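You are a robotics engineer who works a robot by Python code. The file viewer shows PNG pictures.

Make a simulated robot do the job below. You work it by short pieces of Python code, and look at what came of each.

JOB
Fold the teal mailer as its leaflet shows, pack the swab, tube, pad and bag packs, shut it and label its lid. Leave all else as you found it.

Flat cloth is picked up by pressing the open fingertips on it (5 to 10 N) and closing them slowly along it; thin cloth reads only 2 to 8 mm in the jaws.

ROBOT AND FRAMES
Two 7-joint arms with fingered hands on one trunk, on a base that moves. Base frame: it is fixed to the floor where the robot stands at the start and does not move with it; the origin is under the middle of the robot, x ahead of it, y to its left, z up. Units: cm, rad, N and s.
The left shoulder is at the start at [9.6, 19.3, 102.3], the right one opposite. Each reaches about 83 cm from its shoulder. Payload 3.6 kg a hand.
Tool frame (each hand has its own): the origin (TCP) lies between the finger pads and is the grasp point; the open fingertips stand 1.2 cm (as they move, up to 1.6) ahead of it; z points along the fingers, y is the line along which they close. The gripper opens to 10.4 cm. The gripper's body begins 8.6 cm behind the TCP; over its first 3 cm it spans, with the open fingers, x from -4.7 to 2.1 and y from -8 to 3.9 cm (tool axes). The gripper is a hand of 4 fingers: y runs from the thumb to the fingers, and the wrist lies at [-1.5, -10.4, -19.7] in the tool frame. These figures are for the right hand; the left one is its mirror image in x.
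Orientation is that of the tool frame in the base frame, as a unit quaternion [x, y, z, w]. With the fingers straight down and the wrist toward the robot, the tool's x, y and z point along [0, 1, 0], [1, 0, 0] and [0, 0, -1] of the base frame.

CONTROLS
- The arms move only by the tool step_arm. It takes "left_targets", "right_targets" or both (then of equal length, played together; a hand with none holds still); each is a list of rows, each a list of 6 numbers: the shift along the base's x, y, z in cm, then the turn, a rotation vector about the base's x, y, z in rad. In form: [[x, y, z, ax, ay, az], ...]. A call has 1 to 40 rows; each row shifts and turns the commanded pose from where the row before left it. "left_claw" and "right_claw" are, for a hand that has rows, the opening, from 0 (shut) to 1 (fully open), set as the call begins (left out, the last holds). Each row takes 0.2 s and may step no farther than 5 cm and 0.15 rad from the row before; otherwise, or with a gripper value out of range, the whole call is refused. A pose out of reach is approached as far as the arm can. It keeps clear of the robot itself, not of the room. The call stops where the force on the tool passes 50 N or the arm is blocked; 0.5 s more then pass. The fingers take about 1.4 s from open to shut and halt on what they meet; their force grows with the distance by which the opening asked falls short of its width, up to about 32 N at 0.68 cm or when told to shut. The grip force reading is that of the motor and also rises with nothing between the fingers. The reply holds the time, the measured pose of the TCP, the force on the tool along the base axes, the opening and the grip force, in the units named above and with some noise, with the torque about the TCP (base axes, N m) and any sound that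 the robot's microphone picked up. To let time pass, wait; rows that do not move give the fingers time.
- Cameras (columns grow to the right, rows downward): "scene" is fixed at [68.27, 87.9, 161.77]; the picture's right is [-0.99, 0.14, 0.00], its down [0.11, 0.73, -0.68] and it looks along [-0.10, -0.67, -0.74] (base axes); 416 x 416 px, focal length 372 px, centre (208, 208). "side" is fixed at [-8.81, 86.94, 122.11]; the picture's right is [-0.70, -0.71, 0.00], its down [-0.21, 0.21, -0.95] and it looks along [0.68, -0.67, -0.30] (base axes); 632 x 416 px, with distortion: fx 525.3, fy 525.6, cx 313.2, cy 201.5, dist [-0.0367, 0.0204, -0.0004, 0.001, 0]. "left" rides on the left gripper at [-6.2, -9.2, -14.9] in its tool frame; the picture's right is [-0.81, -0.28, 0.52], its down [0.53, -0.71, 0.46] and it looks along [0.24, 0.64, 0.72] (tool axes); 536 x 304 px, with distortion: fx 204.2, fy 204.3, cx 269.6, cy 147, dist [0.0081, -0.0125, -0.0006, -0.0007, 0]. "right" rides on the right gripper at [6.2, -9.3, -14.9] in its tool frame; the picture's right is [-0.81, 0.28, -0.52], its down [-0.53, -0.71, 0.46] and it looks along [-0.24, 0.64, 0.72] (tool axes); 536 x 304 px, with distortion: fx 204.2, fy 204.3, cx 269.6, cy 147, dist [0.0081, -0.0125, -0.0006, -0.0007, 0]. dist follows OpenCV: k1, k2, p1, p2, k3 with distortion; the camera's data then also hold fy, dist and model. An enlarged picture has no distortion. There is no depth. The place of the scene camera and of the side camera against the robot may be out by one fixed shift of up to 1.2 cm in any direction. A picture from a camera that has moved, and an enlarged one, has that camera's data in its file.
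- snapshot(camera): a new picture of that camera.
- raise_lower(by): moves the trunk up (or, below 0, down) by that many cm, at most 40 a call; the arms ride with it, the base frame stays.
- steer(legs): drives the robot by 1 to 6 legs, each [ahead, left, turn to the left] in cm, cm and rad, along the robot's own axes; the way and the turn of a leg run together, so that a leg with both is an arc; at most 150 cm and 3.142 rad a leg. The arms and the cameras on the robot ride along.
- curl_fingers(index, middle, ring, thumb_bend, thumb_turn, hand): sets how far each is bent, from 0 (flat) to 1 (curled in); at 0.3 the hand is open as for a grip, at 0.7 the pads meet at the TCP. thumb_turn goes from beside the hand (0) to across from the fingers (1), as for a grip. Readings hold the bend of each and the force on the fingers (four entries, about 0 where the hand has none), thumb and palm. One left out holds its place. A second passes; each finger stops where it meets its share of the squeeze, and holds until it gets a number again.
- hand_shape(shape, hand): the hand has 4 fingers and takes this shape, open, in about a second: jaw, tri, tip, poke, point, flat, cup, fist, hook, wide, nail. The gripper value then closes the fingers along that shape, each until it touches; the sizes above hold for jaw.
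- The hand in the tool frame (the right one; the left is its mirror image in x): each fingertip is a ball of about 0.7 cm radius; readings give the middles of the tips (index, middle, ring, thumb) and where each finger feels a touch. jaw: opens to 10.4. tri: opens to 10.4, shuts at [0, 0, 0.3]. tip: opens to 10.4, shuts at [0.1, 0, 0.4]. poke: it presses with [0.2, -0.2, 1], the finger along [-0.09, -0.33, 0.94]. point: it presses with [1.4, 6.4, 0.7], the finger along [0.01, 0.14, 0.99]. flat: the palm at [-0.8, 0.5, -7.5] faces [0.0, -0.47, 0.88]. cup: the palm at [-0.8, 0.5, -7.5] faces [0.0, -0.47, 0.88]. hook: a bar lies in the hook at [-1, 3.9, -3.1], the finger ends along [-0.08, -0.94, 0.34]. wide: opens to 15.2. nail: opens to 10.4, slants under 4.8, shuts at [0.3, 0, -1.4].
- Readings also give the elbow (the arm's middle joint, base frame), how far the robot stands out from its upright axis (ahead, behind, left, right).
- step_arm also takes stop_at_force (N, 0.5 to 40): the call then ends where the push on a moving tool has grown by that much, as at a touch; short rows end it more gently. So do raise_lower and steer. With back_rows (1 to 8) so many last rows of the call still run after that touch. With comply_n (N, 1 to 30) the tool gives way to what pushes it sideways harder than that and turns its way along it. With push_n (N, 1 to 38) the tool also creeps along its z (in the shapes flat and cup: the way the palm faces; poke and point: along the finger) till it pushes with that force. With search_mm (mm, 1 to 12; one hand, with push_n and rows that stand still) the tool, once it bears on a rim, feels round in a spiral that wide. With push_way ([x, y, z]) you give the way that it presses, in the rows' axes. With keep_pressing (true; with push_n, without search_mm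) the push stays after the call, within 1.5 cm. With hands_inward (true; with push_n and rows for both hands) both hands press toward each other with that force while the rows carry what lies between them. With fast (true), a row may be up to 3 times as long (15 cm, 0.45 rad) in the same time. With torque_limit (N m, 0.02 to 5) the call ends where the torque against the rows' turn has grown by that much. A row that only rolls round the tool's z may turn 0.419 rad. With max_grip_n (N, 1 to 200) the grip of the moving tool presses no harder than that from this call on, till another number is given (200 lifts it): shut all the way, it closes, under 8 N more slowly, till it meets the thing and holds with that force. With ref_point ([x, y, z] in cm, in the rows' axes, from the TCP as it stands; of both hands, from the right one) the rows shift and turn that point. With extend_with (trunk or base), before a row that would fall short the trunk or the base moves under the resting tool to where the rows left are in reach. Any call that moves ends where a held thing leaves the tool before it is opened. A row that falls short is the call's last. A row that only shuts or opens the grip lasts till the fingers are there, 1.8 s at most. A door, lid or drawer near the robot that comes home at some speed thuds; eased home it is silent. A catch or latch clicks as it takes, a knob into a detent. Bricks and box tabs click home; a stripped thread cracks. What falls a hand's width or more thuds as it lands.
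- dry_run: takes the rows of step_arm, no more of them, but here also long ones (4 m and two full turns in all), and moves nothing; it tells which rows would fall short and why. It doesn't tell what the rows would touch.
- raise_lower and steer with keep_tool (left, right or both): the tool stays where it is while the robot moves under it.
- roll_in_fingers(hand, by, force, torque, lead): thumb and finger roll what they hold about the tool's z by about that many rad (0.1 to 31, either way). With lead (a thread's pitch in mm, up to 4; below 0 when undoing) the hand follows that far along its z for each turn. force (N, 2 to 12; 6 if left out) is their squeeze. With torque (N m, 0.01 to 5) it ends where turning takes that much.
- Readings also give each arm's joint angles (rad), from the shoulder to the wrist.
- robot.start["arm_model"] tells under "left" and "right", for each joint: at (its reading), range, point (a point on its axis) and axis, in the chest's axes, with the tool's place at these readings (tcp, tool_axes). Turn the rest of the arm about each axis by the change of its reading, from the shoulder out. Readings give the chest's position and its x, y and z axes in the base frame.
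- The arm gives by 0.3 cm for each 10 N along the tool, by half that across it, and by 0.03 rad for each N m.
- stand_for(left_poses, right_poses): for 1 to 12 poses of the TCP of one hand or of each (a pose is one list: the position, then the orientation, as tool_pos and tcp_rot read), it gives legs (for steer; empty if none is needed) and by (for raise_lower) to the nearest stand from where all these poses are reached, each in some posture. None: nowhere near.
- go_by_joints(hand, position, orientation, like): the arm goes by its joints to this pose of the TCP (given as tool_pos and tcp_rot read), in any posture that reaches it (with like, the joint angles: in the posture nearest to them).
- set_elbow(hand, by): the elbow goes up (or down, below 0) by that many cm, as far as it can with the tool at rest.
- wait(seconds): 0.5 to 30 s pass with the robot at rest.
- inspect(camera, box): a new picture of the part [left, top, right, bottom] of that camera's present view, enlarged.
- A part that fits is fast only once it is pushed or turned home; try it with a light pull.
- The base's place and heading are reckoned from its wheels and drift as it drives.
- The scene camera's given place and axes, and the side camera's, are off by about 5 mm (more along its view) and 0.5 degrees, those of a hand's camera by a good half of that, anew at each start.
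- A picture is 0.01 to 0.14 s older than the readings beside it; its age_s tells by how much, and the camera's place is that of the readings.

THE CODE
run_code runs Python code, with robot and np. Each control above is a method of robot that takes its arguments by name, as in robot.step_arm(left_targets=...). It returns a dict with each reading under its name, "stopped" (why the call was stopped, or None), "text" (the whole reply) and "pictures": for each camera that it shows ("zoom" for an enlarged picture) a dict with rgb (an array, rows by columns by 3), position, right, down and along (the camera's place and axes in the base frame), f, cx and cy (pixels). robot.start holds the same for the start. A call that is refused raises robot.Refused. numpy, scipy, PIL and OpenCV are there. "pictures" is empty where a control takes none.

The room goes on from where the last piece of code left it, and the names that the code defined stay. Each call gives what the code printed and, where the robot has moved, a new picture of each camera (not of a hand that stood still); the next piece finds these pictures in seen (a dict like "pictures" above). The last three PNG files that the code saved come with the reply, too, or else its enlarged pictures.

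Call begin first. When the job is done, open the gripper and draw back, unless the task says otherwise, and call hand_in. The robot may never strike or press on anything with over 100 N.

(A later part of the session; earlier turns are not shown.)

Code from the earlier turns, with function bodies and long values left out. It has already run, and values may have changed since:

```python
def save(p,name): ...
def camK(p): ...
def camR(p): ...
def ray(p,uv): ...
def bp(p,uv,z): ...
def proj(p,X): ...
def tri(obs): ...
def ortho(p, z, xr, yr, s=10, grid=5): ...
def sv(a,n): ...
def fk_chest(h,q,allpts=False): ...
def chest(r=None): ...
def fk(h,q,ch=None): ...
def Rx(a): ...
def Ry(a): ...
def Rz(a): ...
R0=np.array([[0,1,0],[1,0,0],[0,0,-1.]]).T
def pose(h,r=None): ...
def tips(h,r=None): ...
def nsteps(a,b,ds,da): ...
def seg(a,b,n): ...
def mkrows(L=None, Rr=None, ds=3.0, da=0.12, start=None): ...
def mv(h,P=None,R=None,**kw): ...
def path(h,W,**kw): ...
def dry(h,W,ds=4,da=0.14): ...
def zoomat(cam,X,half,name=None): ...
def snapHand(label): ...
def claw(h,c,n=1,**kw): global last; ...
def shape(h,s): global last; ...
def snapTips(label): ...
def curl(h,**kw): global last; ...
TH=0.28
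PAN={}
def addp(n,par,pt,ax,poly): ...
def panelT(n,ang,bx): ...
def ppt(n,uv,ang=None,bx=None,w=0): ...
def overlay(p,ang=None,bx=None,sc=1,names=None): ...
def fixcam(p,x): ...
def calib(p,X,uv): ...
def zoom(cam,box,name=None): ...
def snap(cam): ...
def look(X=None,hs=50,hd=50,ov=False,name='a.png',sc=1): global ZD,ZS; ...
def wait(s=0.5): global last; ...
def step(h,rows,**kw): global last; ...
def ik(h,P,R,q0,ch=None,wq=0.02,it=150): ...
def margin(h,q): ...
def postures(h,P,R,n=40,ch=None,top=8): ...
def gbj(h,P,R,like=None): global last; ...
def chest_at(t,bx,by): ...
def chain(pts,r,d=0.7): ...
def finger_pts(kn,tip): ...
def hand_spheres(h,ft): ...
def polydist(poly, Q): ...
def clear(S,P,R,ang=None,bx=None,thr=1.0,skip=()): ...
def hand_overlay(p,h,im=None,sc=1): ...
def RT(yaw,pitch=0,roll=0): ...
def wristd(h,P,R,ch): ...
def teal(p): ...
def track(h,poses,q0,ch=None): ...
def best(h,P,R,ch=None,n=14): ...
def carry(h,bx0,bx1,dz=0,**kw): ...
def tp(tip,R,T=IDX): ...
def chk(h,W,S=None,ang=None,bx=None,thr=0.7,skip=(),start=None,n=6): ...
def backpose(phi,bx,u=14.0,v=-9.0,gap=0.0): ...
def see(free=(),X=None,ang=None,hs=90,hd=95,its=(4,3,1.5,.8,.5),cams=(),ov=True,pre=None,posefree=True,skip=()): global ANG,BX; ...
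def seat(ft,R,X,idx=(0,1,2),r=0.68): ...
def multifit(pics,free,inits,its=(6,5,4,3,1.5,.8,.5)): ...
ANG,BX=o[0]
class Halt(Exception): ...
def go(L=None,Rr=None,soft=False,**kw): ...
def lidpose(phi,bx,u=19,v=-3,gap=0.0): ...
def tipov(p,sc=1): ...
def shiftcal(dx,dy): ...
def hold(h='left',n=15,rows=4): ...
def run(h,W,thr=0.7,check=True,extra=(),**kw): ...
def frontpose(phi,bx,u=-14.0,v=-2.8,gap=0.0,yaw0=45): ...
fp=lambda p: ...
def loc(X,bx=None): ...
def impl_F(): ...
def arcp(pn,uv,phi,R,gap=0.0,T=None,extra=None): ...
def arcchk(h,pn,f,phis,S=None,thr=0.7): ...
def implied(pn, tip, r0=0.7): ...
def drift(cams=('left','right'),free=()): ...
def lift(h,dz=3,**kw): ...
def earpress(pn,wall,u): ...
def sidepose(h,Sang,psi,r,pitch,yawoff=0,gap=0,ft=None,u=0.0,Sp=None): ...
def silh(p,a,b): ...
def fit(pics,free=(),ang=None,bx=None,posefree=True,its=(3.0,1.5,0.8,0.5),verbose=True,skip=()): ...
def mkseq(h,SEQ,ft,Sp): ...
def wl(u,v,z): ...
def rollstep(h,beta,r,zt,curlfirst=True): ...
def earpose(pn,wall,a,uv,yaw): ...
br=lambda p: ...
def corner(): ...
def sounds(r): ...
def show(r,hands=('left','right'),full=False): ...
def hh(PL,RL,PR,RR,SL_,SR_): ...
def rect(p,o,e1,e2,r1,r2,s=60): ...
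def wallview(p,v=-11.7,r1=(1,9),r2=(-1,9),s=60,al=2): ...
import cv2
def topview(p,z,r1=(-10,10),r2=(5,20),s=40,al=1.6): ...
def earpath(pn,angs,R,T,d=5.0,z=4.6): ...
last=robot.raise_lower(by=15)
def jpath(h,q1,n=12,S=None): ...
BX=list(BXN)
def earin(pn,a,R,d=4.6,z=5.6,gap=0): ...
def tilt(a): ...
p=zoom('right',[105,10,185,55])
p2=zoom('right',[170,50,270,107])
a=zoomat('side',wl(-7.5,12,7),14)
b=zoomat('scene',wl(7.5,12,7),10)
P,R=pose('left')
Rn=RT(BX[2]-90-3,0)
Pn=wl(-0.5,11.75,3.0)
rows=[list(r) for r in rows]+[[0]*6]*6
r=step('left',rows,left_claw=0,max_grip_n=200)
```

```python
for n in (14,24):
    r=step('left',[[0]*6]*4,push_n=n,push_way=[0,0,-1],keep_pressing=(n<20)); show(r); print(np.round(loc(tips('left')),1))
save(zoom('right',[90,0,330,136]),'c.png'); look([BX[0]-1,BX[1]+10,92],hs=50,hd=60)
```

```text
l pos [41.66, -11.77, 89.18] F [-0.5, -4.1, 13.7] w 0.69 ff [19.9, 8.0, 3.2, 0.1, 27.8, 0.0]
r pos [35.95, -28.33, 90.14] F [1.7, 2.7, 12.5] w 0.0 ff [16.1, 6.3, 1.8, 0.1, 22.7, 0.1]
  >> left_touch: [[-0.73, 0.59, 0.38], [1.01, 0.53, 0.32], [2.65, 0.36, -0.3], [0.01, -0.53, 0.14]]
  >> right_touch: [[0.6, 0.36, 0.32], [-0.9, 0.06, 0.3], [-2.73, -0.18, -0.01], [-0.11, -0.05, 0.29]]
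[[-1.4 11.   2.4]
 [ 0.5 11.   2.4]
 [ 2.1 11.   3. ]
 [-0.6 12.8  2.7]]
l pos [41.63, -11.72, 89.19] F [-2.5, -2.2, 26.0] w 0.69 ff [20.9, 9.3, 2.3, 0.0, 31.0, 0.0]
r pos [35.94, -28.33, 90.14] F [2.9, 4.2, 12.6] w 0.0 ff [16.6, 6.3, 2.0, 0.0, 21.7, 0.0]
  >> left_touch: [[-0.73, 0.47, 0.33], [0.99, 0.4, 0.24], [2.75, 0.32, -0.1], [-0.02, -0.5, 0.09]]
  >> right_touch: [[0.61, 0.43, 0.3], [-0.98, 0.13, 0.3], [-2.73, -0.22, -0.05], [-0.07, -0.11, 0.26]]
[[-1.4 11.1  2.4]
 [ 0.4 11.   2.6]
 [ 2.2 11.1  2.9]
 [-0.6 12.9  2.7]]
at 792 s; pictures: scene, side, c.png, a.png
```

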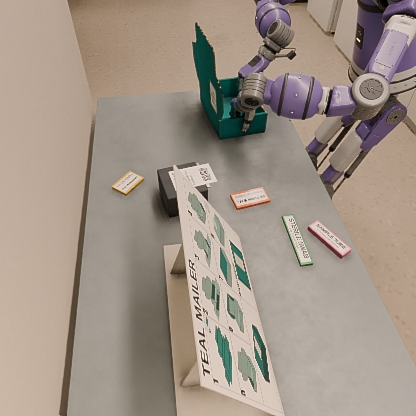

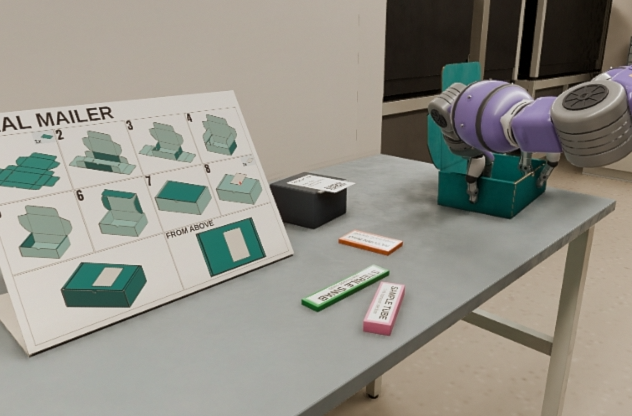

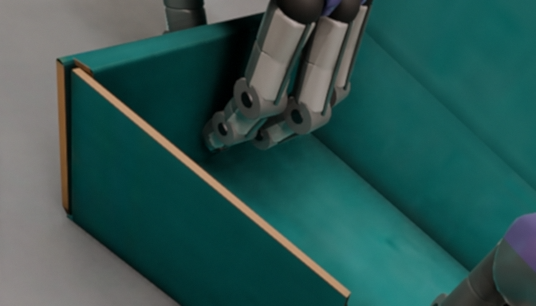

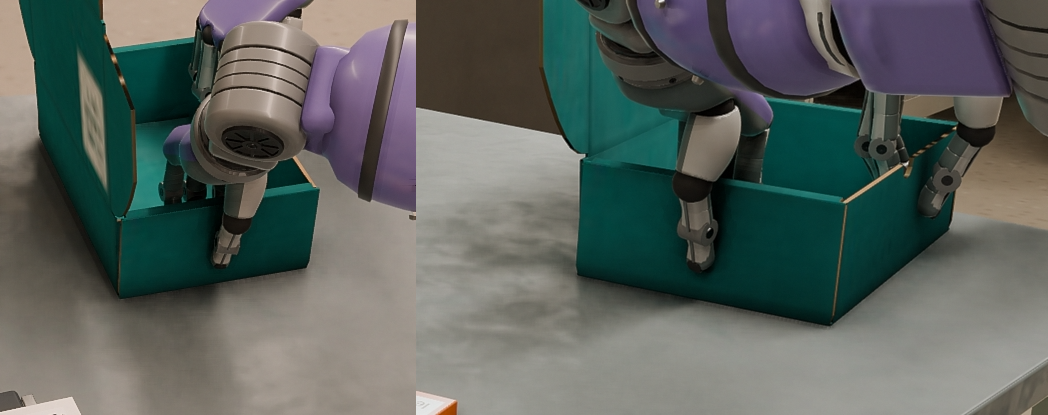

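```python
r=step('left',[[0,0,0.25,0,0,0]]*3); show(r,['left'])
r=claw('left',0.12,4); show(r,['left']); r=claw('left',0.35,5); show(r,['left']); print(np.round(loc(tips('left')),1))
save(zoom('right',[90,0,330,136]),'c.png'); look([BX[0]-1,BX[1]+10,92],hs=50,hd=60)
```

```text
l pos [41.7, -11.66, 89.16] F [0.2, -3.9, 11.4] w 0.65 ff [20.8, 9.2, 2.2, 0.1, 28.3, 0.0]
  >> left_touch: [[-0.71, 0.58, 0.4], [0.93, 0.47, 0.32], [2.64, 0.26, -0.12], [-0.07, -0.43, 0.09]]
l pos [41.84, -11.56, 89.23] F [0.1, 0.4, 0.3] w 1.3 ff [0.2, 0.1, 0.0, 0.1, 0.4, 0.0]
  >> heard: click, click
   ## ['heard: click, click']
l pos [41.82, -11.57, 89.21] F [0.5, 0.3, -0.2] w 3.67 ff [0.0, 0.0, 0.0, 0.1, 0.0, 0.0]
[[-1.1  9.7  2.5]
 [ 0.6  9.5  2.5]
 [ 2.3  9.4  2.9]
 [-0.3 14.7  2.5]]
at 797 s; pictures: scene, left, side, c.png, a.png
```

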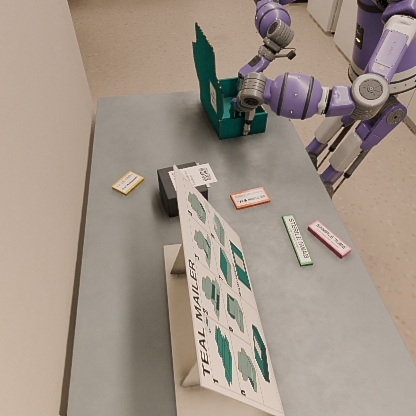

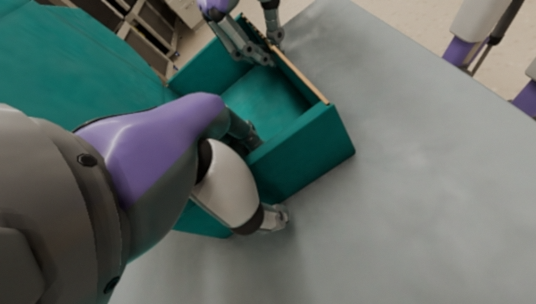

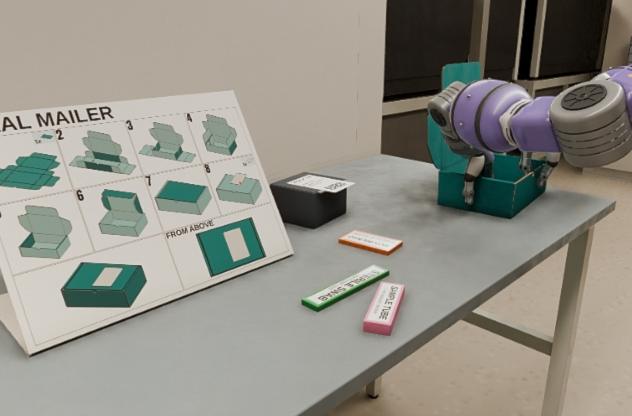

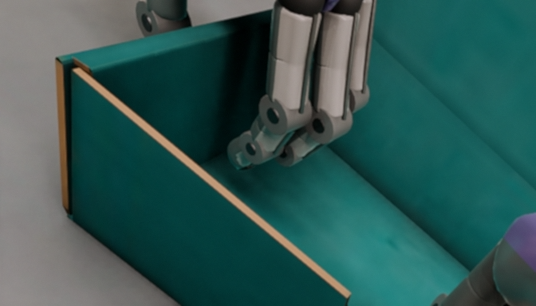

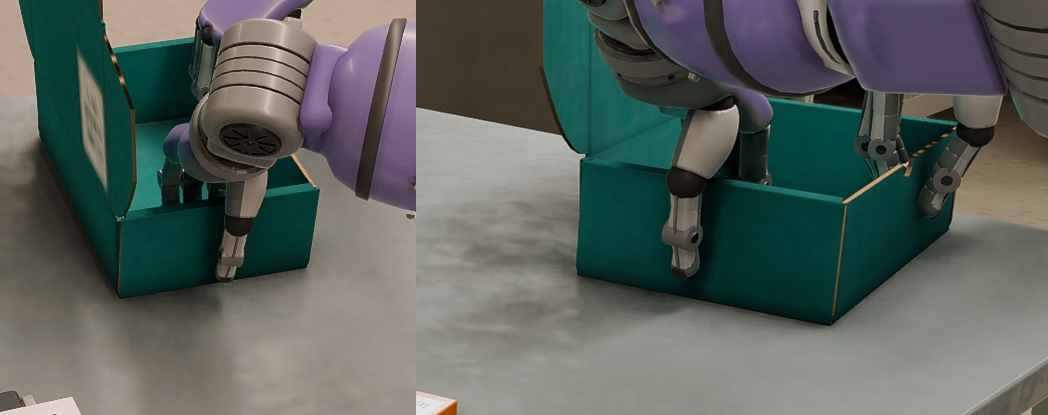

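```python
ANG.update(Sl=90,Pl=92,Il=88)
P,R=pose('left'); mv('left',P+[0,0,8],R,ds=1.5,stop_at_force=4,quiet=True)
mv('left',wl(-6,24,18),RT(BX[2]-50),quiet=True)
pics=see(free=('B','lid'),X=[BX[0]+3,BX[1],100],its=(2,1,.6),hs=80,hd=95,cams=('right',))
def RP(phi,roll,yaw=0): return Rz(BX[2]+yaw)@Ry(-phi)@Rx(roll)@R0
FTC=np.array([[0.6,0.85,0.4],[-1.1,0.8,0.4],[-2.7,0.7,0],[0,-0.85,0.3]]); FTCL=FTC*[-1,1,1]; SCL=hand_spheres('left',FTCL); SCR=hand_spheres('right',FTC)
SR=hand_spheres('right',last['right_fingertips'])
def tuckpose(th,lead,roll,d=4.6,v=7.0):
    a={**ANG,'T':th}; R=RP(ANG['B']+ANG['lid']+th-90+lead,roll)
    return (ppt('T',(30.6+d,v),a,w=-TH/2)-R@[0,0,0.35],R),a
for roll in (-30,-45,-60):
    WA=[tuckpose(t,l,roll) for t,l in ((0,0),(20,15),(50,12),(80,-3),(112,-20))]
    print(roll,[t[:2] for t in track('left',[w for w,a in WA],best('left',*WA[0][0])[1])])
    for w,a in WA: print('   ',clear(SCL,*w,ang=a,thr=1.0),hh(*w,*pose('right'),SCL,SR)[0])
print(last['left_joint angles'])
```

```text
fit bx [ 43.25 -23.18   7.19] {'B': 86.4, 'lid': -0.7} n [226, 214, 109] med 0.09
-30 [(np.float64(0.0), 0.77), (np.float64(0.0), 0.39), (np.float64(0.0), 0.34), (np.float64(0.0), 0.46), (np.float64(0.0), 0.35)]
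    [('index', 'T', 0.0), ('middle', 'T', -0.0), ('ring', 'T', -0.1), ('thumb', 'T', -0.0)] (21.9, 'thumb', 'palm')
    [('index', 'T', -0.1), ('middle', 'T', 0.1), ('ring', 'T', 0.1), ('thumb', 'T', -0.0)] (16.1, 'cam', 'wrist')
    [('index', 'T', -0.1), ('middle', 'T', 0.1), ('ring', 'T', 0.1), ('thumb', 'T', -0.0)] (8.6, 'cam', 'cam')
    [('index', 'T', 0.0), ('middle', 'T', -0.1), ('ring', 'T', -0.2), ('thumb', 'T', -0.0)] (5.8, 'cam', 'cam')
    [('index', 'T', 0.0), ('middle', 'T', -0.3), ('ring', 'T', -0.5), ('thumb', 'T', -0.1)] (8.7, 'cam', 'cam')
-45 [(np.float64(0.0), 0.77), (np.float64(0.0), 0.5), (np.float64(0.0), 0.5), (np.float64(0.0), 0.62), (np.float64(0.0), 0.88)]
    [('index', 'T', 0.0), ('middle', 'T', -0.0), ('ring', 'T', -0.1), ('thumb', 'T', -0.0)] (21.9, 'thumb', 'palm')
    [('index', 'T', -0.1), ('middle', 'T', 0.1), ('ring', 'T', 0.3), ('thumb', 'T', -0.0)] (19.1, 'cam', 'wrist')
    [('index', 'T', -0.1), ('middle', 'T', 0.1), ('ring', 'T', 0.2), ('thumb', 'T', -0.0)] (12.0, 'cam', 'cam')
    [('index', 'T', 0.0), ('middle', 'T', -0.1), ('ring', 'T', -0.2), ('thumb', 'T', -0.0)] (10.2, 'cam', 'cam')
    [('index', 'T', 0.1), ('middle', 'T', -0.4), ('ring', 'T', -0.7), ('thumb', 'T', -0.1)] (12.5, 'cam', 'cam')
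-60 [(np.float64(0.0), 0.84), (np.float64(0.0), 0.66), (np.float64(0.0), 0.71), (np.float64(0.0), 0.64), (np.float64(0.0), 0.55)]
    [('index', 'T', 0.0), ('middle', 'T', -0.0), ('ring', 'T', -0.1), ('thumb', 'T', -0.0)] (21.9, 'thumb', 'palm')
    [('index', 'T', -0.1), ('middle', 'T', 0.2), ('ring', 'T', 0.4), ('thumb', 'T', -0.0)] (19.7, 'thumb', 'palm')
    [('index', 'T', -0.1), ('middle', 'T', 0.1), ('ring', 'T', 0.3), ('thumb', 'T', -0.0)] (15.6, 'cam', 'cam')
    [('index', 'T', 0.0), ('middle', 'T', -0.1), ('ring', 'T', -0.3), ('thumb', 'T', -0.0)] (14.6, 'cam', 'cam')
    [('index', 'T', 0.1), ('middle', 'T', -0.4), ('ring', 'T', -0.7), ('thumb', 'T', -0.1)] (14.6, 'thumb', 'palm')
[0.735, 1.564, -0.492, 2.039, 1.754, -0.902, -0.377]
at 803 s; pictures: scene, left, side, a.png
```

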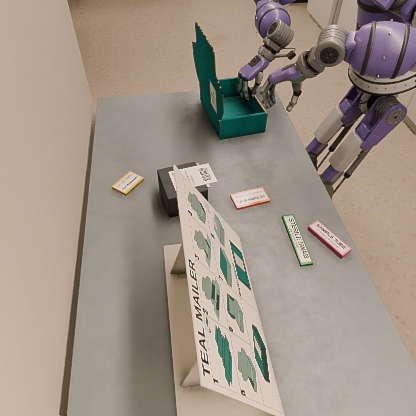

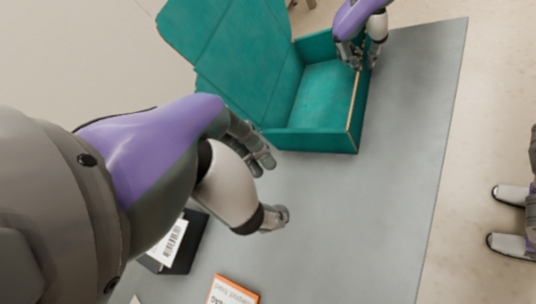

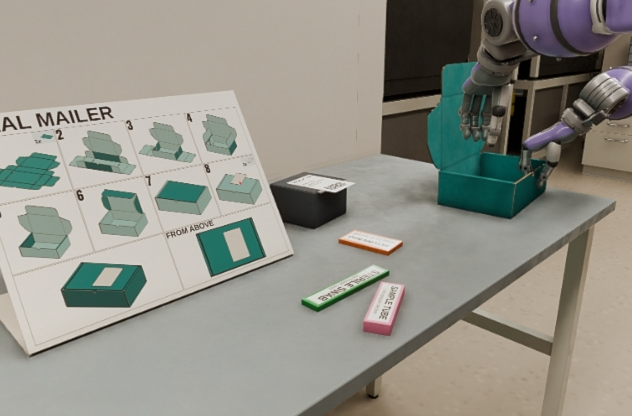

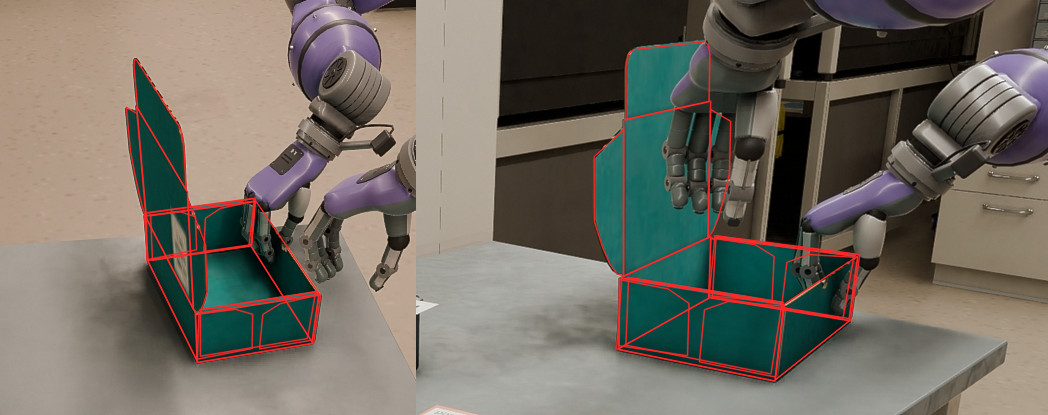

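```python
claw('left',0.45,3)
(P,R),a=tuckpose(0,0,-45)
WT=[tuckpose(t,l,-45)[0] for t,l in ((0,8),(6,15),(14,18),(25,18),(38,16),(50,12),(65,5),(80,-2),(92,-8),(103,-13),(112,-17))]
run('left',[(wl(0,22,33),RP(0,-30,-20)),(P-R[:,2]*8,R)],extra=[(P,R)]+WT)
run('left',[(P,R)],ds=1.0,stop_at_force=3)
claw('left',0,7,max_grip_n=26); show(last)
look([BX[0]+5,BX[1],104],hs=70,hd=85,ov=True)
```

```text
seg 0 {}
 seg 1 {}
l pos [52.15, -9.17, 119.82] F [-0.8, 0.4, -0.2] w 4.63 ff [0.0, 0.0, 0.0, 0.0, 0.1, 0.1]
 seg 0 {}
l pos [52.03, -14.87, 113.84] F [-0.5, 0.6, -0.4] w 4.63 ff [0.0, 0.0, 0.0, 0.1, 0.0, 0.1]
l pos [52.04, -14.88, 113.84] F [0.4, 0.5, -0.1] w 0.01 ff [13.4, 7.1, 3.9, 0.0, 23.9, 0.0]
r pos [35.92, -28.3, 89.98] F [-1.2, 2.1, 13.8] w 0.01 ff [13.9, 4.8, 3.2, 0.1, 22.5, 0.0]
  >> left_touch: [[-0.51, -0.21, 0.46], [0.97, -0.24, 0.38], [2.87, -0.23, -0.01], [0.02, -0.41, 0.09]]
  >> right_touch: [[0.37, 0.3, 0.25], [-1.0, 0.09, 0.26], [-2.73, -0.18, 0.04], [-0.09, -0.09, 0.2]]
at 813 s; pictures: scene, left, side, a.png
```

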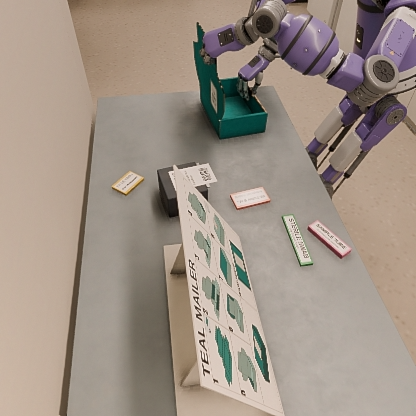

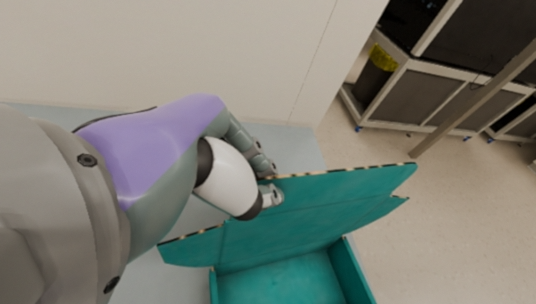

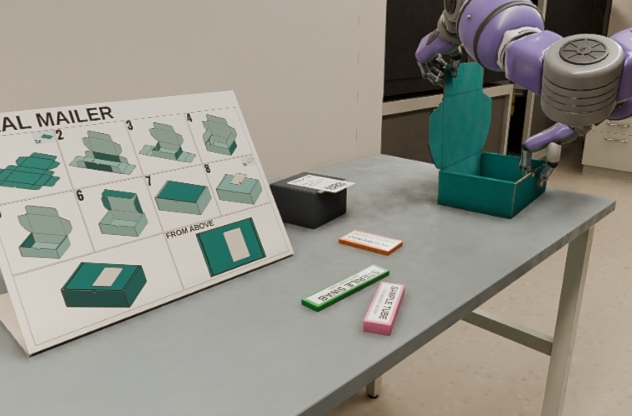

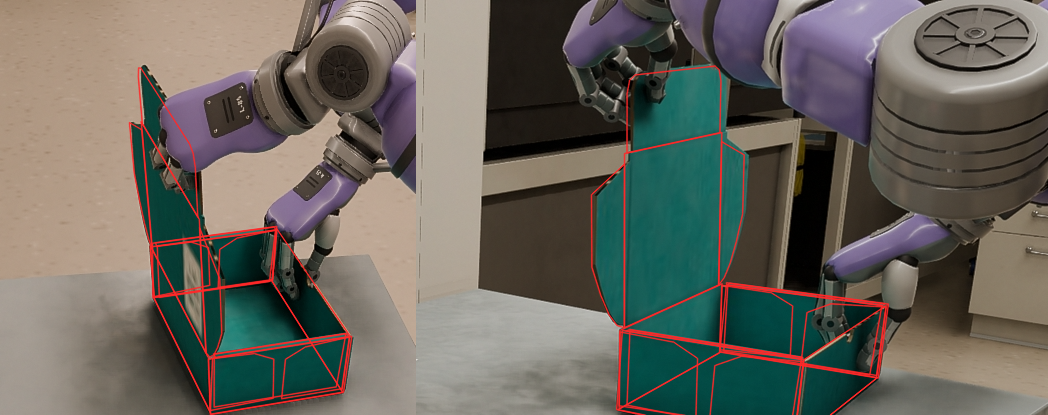

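```python
path('left',WT[:3],ds=0.5,da=0.05,stop_at_force=14); 
path('left',WT[3:6],ds=0.5,da=0.05,stop_at_force=14); show(last,['right'])
pics=see(free=('T','lid'),ang={'T':45},X=[BX[0]+5,BX[1],104],its=(4,3,2,1,.6),hs=70,hd=85)
```

```text
l pos [50.85, -14.94, 113.84] F [-0.3, -0.9, 2.6] w 0.01 ff [18.2, 4.9, 0.3, 0.0, 23.9, 0.0]
  >> left_touch: [[-0.68, 0.11, 0.23], [0.9, -0.28, 0.18], [2.49, -0.56, -0.32], [-0.14, -0.32, 0.3]]
l pos [48.27, -15.27, 112.95] F [-0.1, -3.4, 10.6] w 0.01 ff [21.0, 6.3, 2.6, 0.1, 25.2, 0.0]
  >> left_touch: [[-0.78, 0.25, 0.42], [0.79, -0.25, 0.22], [2.64, -0.62, -0.18], [-0.27, -0.34, 0.37]]
r pos [35.92, -28.3, 89.97] F [1.9, 3.4, 11.6] w 0.01 ff [14.5, 5.4, 3.6, 0.0, 22.0, 0.0]
  >> right_touch: [[0.4, 0.29, 0.27], [-0.96, 0.07, 0.29], [-2.67, -0.14, 0.05], [-0.13, -0.12, 0.14]]
fit bx [ 43.31 -23.11   7.19] {'T': 34.0, 'lid': 3.6} n [212, 139] med 0.08
at 819 s; pictures: scene, left, side, a.png
```

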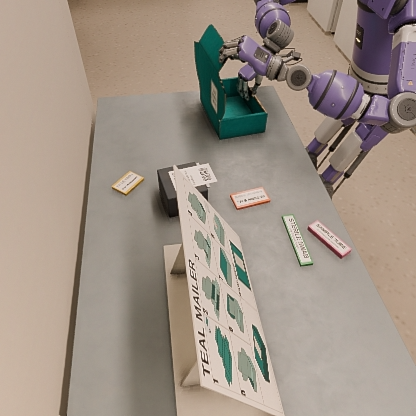

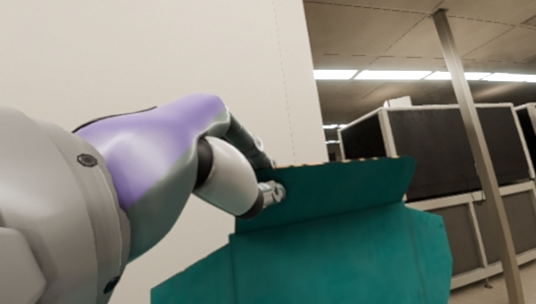

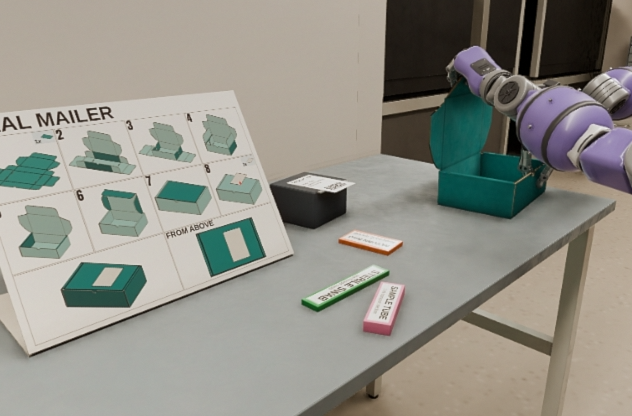

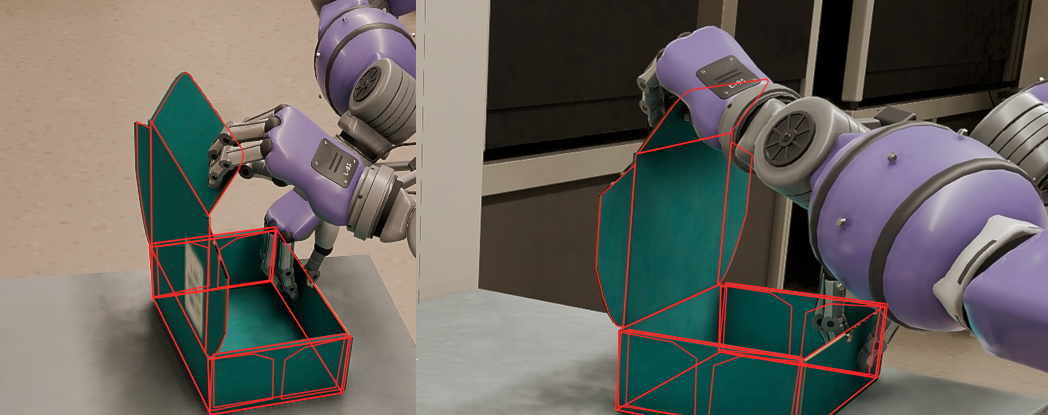

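```python
path('left',WT[6:9],ds=0.5,da=0.05,stop_at_force=14); show(last,['right'])
pics=see(free=('T','lid'),ang={'T':80},X=[BX[0]+5,BX[1],104],its=(4,3,2,1,.6),hs=70,hd=85)
```

```text
l pos [46.96, -15.53, 109.42] F [0.6, -4.7, 11.1] w 0.01 ff [11.8, 6.7, 15.5, 0.0, 22.6, 0.0]
  >> left_touch: [[-0.54, -0.25, 0.35], [1.25, -0.23, 0.47], [2.87, -0.01, 0.1], [0.12, -0.59, 0.14]]
r pos [35.96, -28.42, 89.91] F [-1.2, -0.3, 12.0] w 0.0 ff [11.9, 5.6, 3.8, 0.1, 21.5, 0.0]
  >> right_touch: [[0.74, 0.39, 0.35], [-0.98, 0.07, 0.32], [-2.81, -0.18, 0.06], [-0.05, -0.02, 0.25]]
fit bx [ 43.34 -23.03   7.54] {'T': 91.6, 'lid': 0.1} n [215, 79] med 0.03
at 821 s; pictures: scene, left, side, a.png
```

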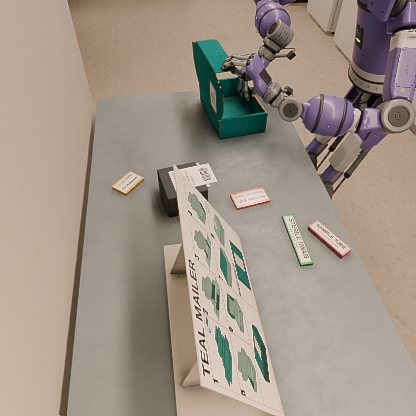

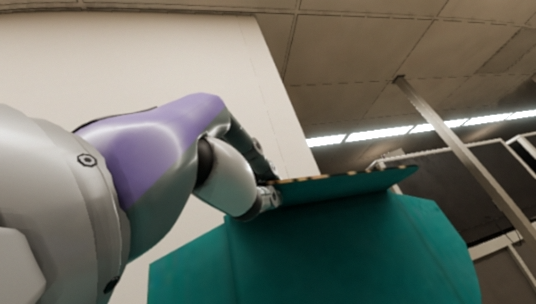

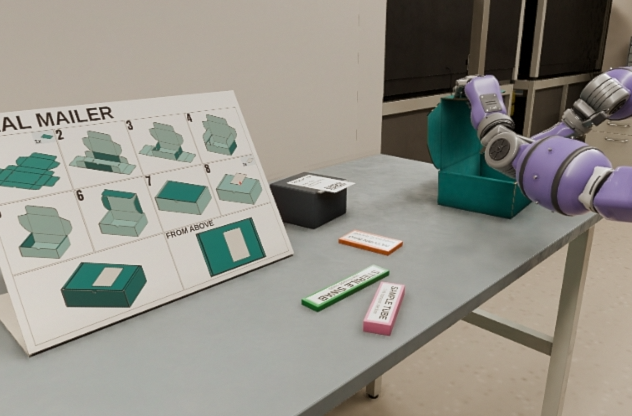

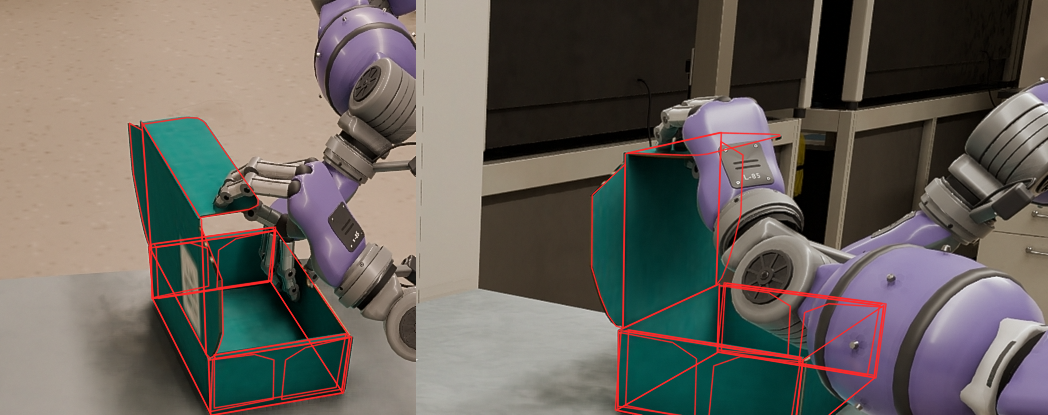

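```python
ANG['lid']=-0.7
w=tuckpose(103,-8,-45)[0]; path('left',[w],ds=0.4,da=0.05,stop_at_force=6)
pics=see(free=('T','lid'),ang={'T':102},X=[BX[0]+5,BX[1],104],its=(2,1,.6),hs=70,hd=85,ov=False); ANG['lid']=-0.7
path('left',[tuckpose(t,-5,-45)[0] for t in (88,75,66)],ds=0.6,da=0.06)
claw('left',0.45,5)
P,R=pose('left'); mv('left',P-R[:,2]*9,R,ds=1.5,quiet=True)
pics=see(free=('T','lid'),ang={'T':65},X=[BX[0]+5,BX[1],104],its=(3,2,1,.6),hs=70,hd=85)
def flappose(h,th,yaw,s=9.0,d=4.7,roll=None,tip=None,w=-TH/2):
    n,sg=('Dl',1) if h=='left' else ('Dr',-1); a={**ANG,n:th}
    R=RP(ANG['B']+ANG['lid']-90,0)@R0.T@Rz(sg*yaw)@Rx(-sg*(roll or 80))@R0
    return (ppt(n,(15.2+s,sg*(11.2+d)),a,w=w)-R@(np.array([0,0,0.35]) if tip is None else tip),R),a
for roll in (70,90):
    WA=[flappose('left',t,y,roll=roll) for t,y in ((0,0),(15,25),(35,40),(65,45))]
    print(roll,[t[:2] for t in track('left',[w for w,a in WA],last['left_joint angles'])])
    for w,a in WA: print('   ',clear(SCL,*w,ang=a,thr=1.0),hh(*w,*pose('right'),SCL,SR)[0])
```

```text
l pos [47.1, -15.43, 108.16] F [0.1, -4.8, 8.6] w 0.01 ff [12.2, 8.7, 7.2, 0.1, 20.0, 0.0]
  >> left_touch: [[-0.55, -0.34, 0.4], [1.15, -0.02, 0.5], [2.73, 0.04, -0.12], [0.1, -0.66, 0.17]]
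fit bx [ 43.37 -22.88   8.42] {'T': 106.2, 'lid': -0.8} n [190, 72] med 0.03
l pos [47.56, -14.68, 111.28] F [2.2, -4.7, 2.8] w 0.01 ff [12.7, 6.0, 5.1, 0.1, 21.1, 0.0]
  >> left_touch: [[-0.58, -0.33, 0.35], [1.08, -0.15, 0.41], [2.68, 0.01, -0.15], [-0.04, -0.58, 0.15]]
fit bx [ 43.24 -22.7    9.38] {'T': 69.6, 'lid': 0.3} n [214, 177] med 0.06
70 [(np.float64(0.0), 0.37), (np.float64(0.0), 0.48), (np.float64(0.0), 0.37), (np.float64(0.0), 0.27)]
    [('index', 'Dl', 0.0), ('middle', 'Dl', -0.0), ('ring', 'Dl', -0.1), ('thumb', 'Dl', -0.0)] (22.4, 'thumb', 'palm')
    [('index', 'Dl', 0.0), ('middle', 'Dl', -0.1), ('ring', 'Dl', -0.4), ('thumb', 'Dl', -0.0)] (20.6, 'thumb', 'palm')
    [('index', 'Dl', 0.0), ('middle', 'Dl', -0.1), ('ring', 'Dl', -0.3), ('thumb', 'Dl', -0.0)] (16.2, 'wrist', 'cam')
    [('index', 'Dl', -0.1), ('middle', 'Dl', 0.0), ('ring', 'Dl', 0.2), ('thumb', 'Dl', -0.1)] (12.4, 'wrist', 'cam')
90 [(np.float64(0.0), 0.48), (np.float64(0.0), 0.72), (np.float64(0.0), 0.51), (np.float64(0.0), 0.41)]
    [('index', 'Dl', 0.0), ('middle', 'Dl', -0.0), ('ring', 'Dl', -0.1), ('thumb', 'Dl', -0.0)] (22.4, 'thumb', 'palm')
    [('index', 'Dl', 0.0), ('middle', 'Dl', -0.0), ('ring', 'Dl', -0.2), ('thumb', 'Dl', -0.0)] (20.5, 'thumb', 'palm')
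    [('index', 'Dl', 0.0), ('middle', 'Dl', -0.0), ('ring', 'Dl', -0.2), ('thumb', 'Dl', -0.0)] (16.4, 'wrist', 'cam')
    [('index', 'Dl', -0.1), ('middle', 'Dl', -0.1), ('ring', 'Dl', -0.1), ('thumb', 'Dl', -0.1)] (12.5, 'wrist', 'cam')
at 831 s; pictures: scene, left, side, a.png
```

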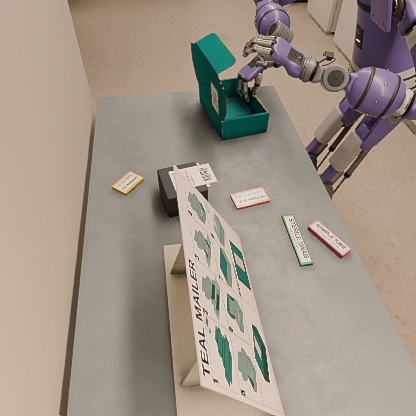

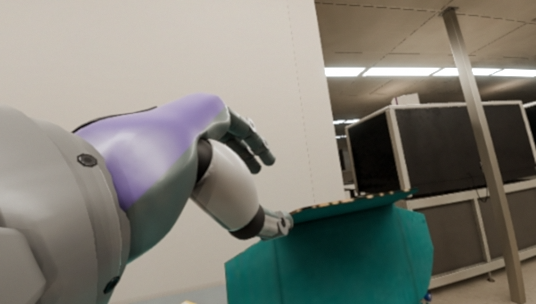

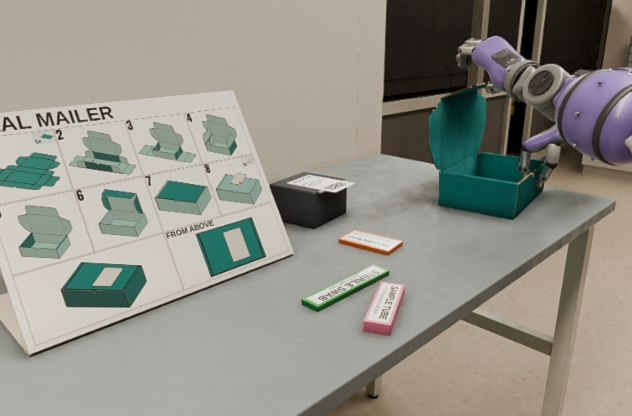

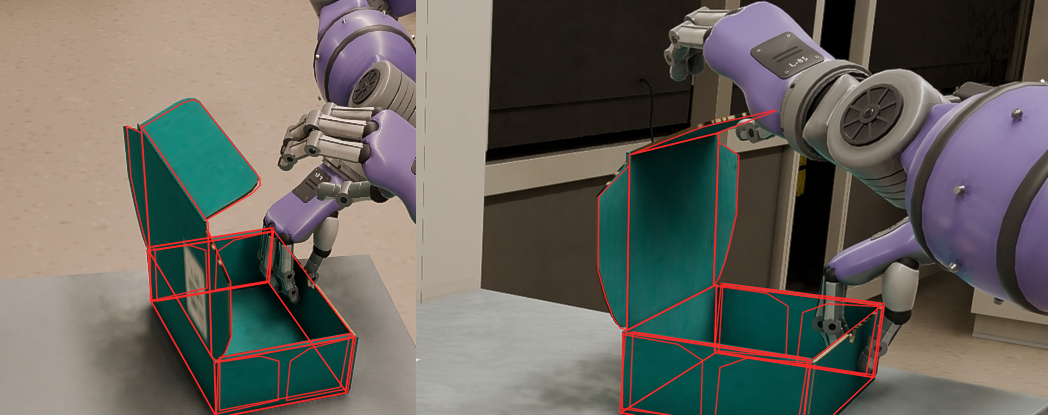

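```python
hold('right',20)
(P,R),a=flappose('left',0,0)
WF=[flappose('left',t,y)[0] for t,y in ((3,10),(10,22),(22,34),(36,42),(50,46),(65,48))]
run('left',[(wl(0,27,24),RP(30,-65)),(P-R[:,2]*7,R)],extra=[(P,R)]+WF)
run('left',[(P,R)],ds=1.0,stop_at_force=3)
claw('left',0,7,max_grip_n=20); show(last)
path('left',WF[:4],ds=0.5,da=0.06,stop_at_force=10); show(last,['right'])
pics=see(free=('Dl','lid'),ang={'Dl':30},X=[BX[0]+5,BX[1]+3,102],its=(4,3,2,1,.6),hs=70,hd=85)
```

```text
r pos [36.13, -28.49, 89.7] F [0.7, -2.4, 19.7] w 0.0 ff [19.2, 5.2, 3.4, 0.1, 27.6, 0.0]
  >> right_touch: [[1.14, 0.35, 0.4], [-1.16, 0.11, 0.33], [-2.64, -0.05, 0.06], [0.15, -0.1, 0.14]]
 seg 0 {}
 seg 1 {}
l pos [48.54, 1.66, 104.08] F [-0.4, -0.9, 0.6] w 4.78 ff [0.0, 0.0, 0.0, 0.1, 0.1, 0.1]
 seg 0 {}
l pos [49.39, -5.13, 102.88] F [0.1, 0.6, -0.1] w 4.78 ff [0.0, 0.1, 0.0, 0.0, 0.1, 0.0]
l pos [49.42, -5.09, 102.91] F [0.7, 0.4, -0.1] w 0.01 ff [13.5, 4.4, 1.5, 0.0, 18.4, 0.0]
r pos [36.13, -28.47, 89.68] F [0.1, -3.3, 19.7] w 0.0 ff [18.3, 5.4, 3.2, 0.0, 27.2, 0.1]
  >> left_touch: [[-0.6, -0.2, 0.39], [1.09, -0.14, 0.26], [2.72, -0.07, -0.03], [0.01, -0.49, 0.27]]
  >> right_touch: [[1.12, 0.3, 0.31], [-1.12, 0.01, 0.3], [-2.71, -0.06, -0.02], [0.17, -0.13, 0.15]]
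l pos [46.48, -6.49, 102.73] F [0.2, 3.3, 1.6] w 0.01 ff [12.5, 5.6, 3.7, 0.1, 19.1, 0.1]
  >> left_touch: [[-0.83, -0.08, 0.42], [1.04, -0.02, 0.28], [2.65, 0.1, -0.05], [-0.13, -0.35, 0.33]]
r pos [36.14, -28.47, 89.65] F [1.6, -2.1, 19.7] w 0.0 ff [18.4, 5.5, 3.3, 0.0, 26.9, 0.0]
  >> right_touch: [[1.09, 0.27, 0.43], [-1.11, -0.01, 0.28], [-2.63, -0.17, -0.01], [0.11, -0.14, 0.2]]
fit bx [ 43.25 -22.58   9.42] {'Dl': 30.5, 'lid': 1.6} n [205, 210] med 0.07
at 845 s; pictures: scene, left, side, a.png
```

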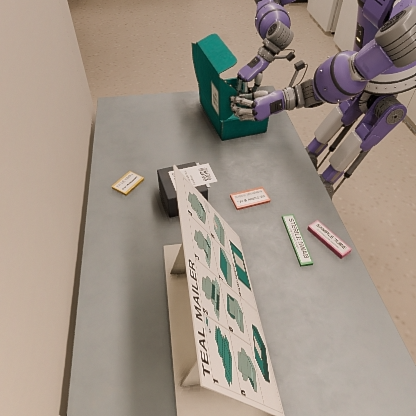

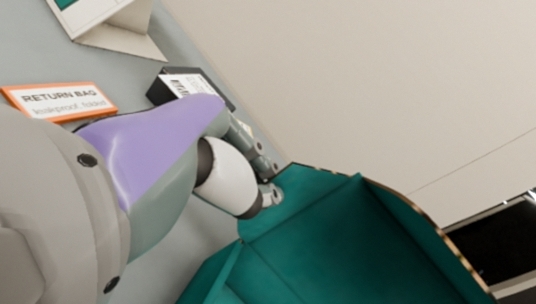

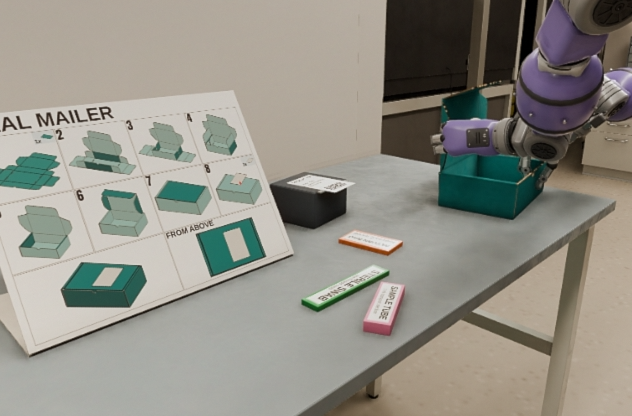

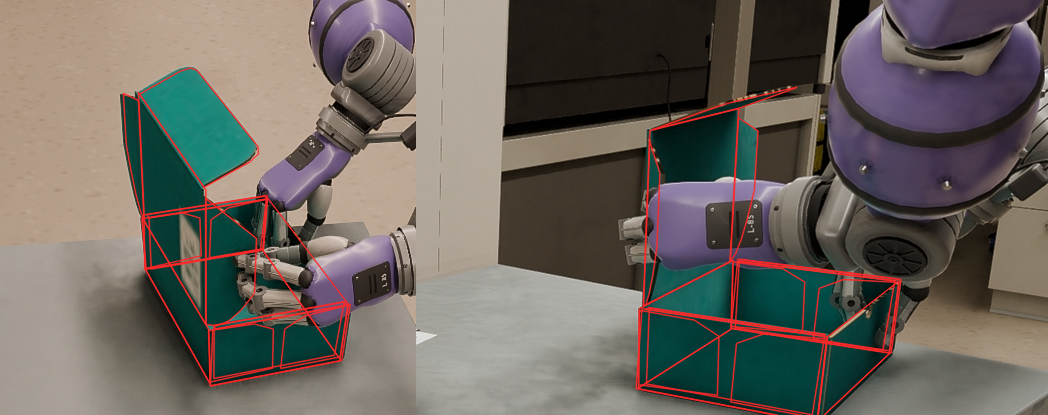

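```python
ANG['lid']=0.3
path('left',WF[4:],ds=0.5,da=0.06,stop_at_force=10)
curl('left',thumb_bend=0.45); ft=np.array(last['left_fingertips']); print(ft)
S=hand_spheres('left',ft)
def pushpose(h,th,yaw,ft,S,d=4.9,s=9.2):
    n='Dl' if h=='left' else 'Dr'
    (P,R),a=flappose(h,th,yaw,s=s,d=d,tip=ft[0],w=-(TH+0.7))
    Rp,t=panelT(n,a,BX); C=np.vstack([S[k] for k in ('index','middle','ring')]); Lc=(C[:,:3]@R.T+P-t)@Rp
    on=polydist(PAN[n]['poly'],Lc[:,:2])<0.2; pen=(Lc[on,2]+C[on,3]+TH).max()
    return (P-Rp[:,2]*pen,R),a
WA=[pushpose('left',t,y,ft,S) for t,y in ((75,48),(90,48),(105,48),(120,48),(133,48))]
print(loc(pose('left')[0]))
for w,a in WA: print(np.round(loc(w[0]),1),clear(S,*w,ang=a,thr=1.0),hh(*w,*pose('right'),S,SR)[0])
run('left',[w for w,a in WA[:3]],check=False,extra=[w for w,a in WA[3:]],ds=0.5,stop_at_force=9)
pics=see(free=('Dl','lid'),ang={'Dl':100},X=[BX[0]+5,BX[1]+3,102],its=(4,3,2,1,.6),hs=70,hd=85,cams=('left',))
```

```text
l pos [45.36, -8.6, 103.05] F [0.2, 4.3, 0.2] w 0.01 ff [16.1, 4.6, 1.2, 0.0, 17.8, 0.0]
  >> left_touch: [[-0.88, -0.02, 0.51], [1.05, -0.1, 0.39], [2.75, -0.27, -0.04], [-0.09, -0.57, 0.12]]
[[-0.77  0.42  0.46]
 [ 1.04  0.37  0.26]
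 [ 2.79  0.13 -0.08]
 [ 0.21 -3.9   0.29]]
[ 4.4  13.3  16.56]
[ 3.6 13.5 16.1] [('index', 'Dl', 0.0), ('middle', 'Dl', 0.2), ('ring', 'Dl', 0.3)] (11.2, 'wrist', 'cam')
[ 3.2 12.3 16.2] [('index', 'Dl', -0.0), ('middle', 'Dl', 0.3), ('ring', 'Dl', 0.6)] (9.9, 'wrist', 'cam')
[ 3.1 11.  16.2] [('index', 'Dl', 0.0), ('middle', 'Dl', 0.4), ('ring', 'Dl', 0.8)] (8.6, 'wrist', 'cam')
[ 3.4  9.7 16.2] [('index', 'Dl', 0.0), ('middle', 'Dl', 0.5)] (7.3, 'wrist', 'cam')
[ 3.8  8.7 16.1] [('index', 'Dl', 0.0), ('middle', 'Dl', 0.5)] (6.4, 'wrist', 'cam')
l pos [44.43, -11.39, 102.6] F [-0.3, 1.8, 1.0] w 2.99 ff [1.9, 0.1, 0.0, 0.1, 0.0, 0.0]
  >> left_touch: [[-0.9, 0.12, 0.97], -, -, -]
fit bx [ 43.33 -22.76   8.69] {'Dl': 102.1, 'lid': 4.4} n [212, 227, 93] med 0.1
at 850 s; pictures: scene, left, side, a.png
```

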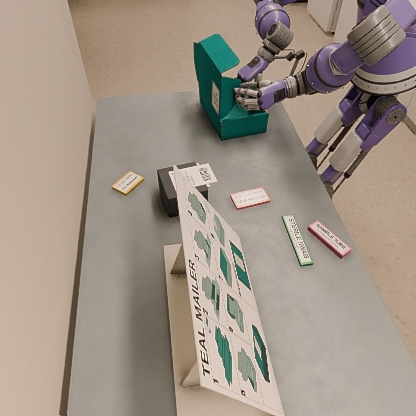

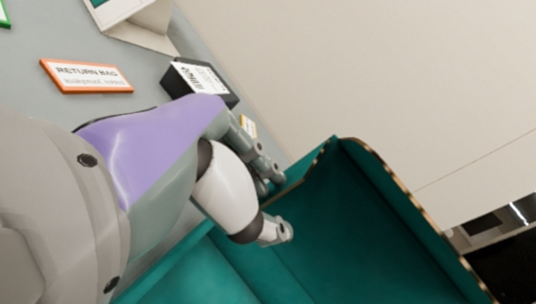

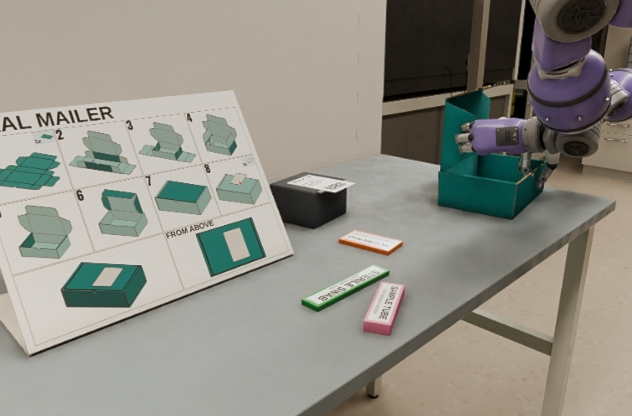

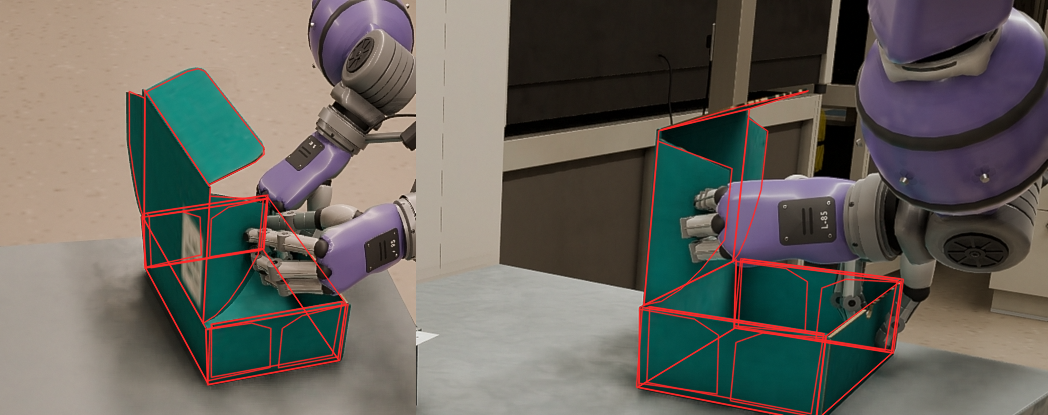

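```python
ANG['lid']=1.5
WA=[pushpose('left',t,48,ft,S,d=4.7) for t in (120,135)]
path('left',[w for w,a in WA],ds=0.5,stop_at_force=9)
pics=see(free=('Dl','lid'),ang={'Dl':130},X=[BX[0]+5,BX[1]+3,102],its=(3,2,1,.6),hs=70,hd=85,cams=('left',))
sv(overlay(pics[2]),'b.png')
```

```text
l pos [45.98, -13.37, 102.29] F [-1.1, 2.0, 0.6] w 3.04 ff [2.5, 0.1, 0.0, 0.0, 0.0, 0.0]
  >> left_touch: [[-1.33, 0.65, 1.17], -, -, -]
fit bx [ 43.34 -22.65   8.74] {'Dl': 126.4, 'lid': -1.3} n [209, 229, 30] med 0.08
at 851 s; pictures: scene, left, side, a.png, b.png
```

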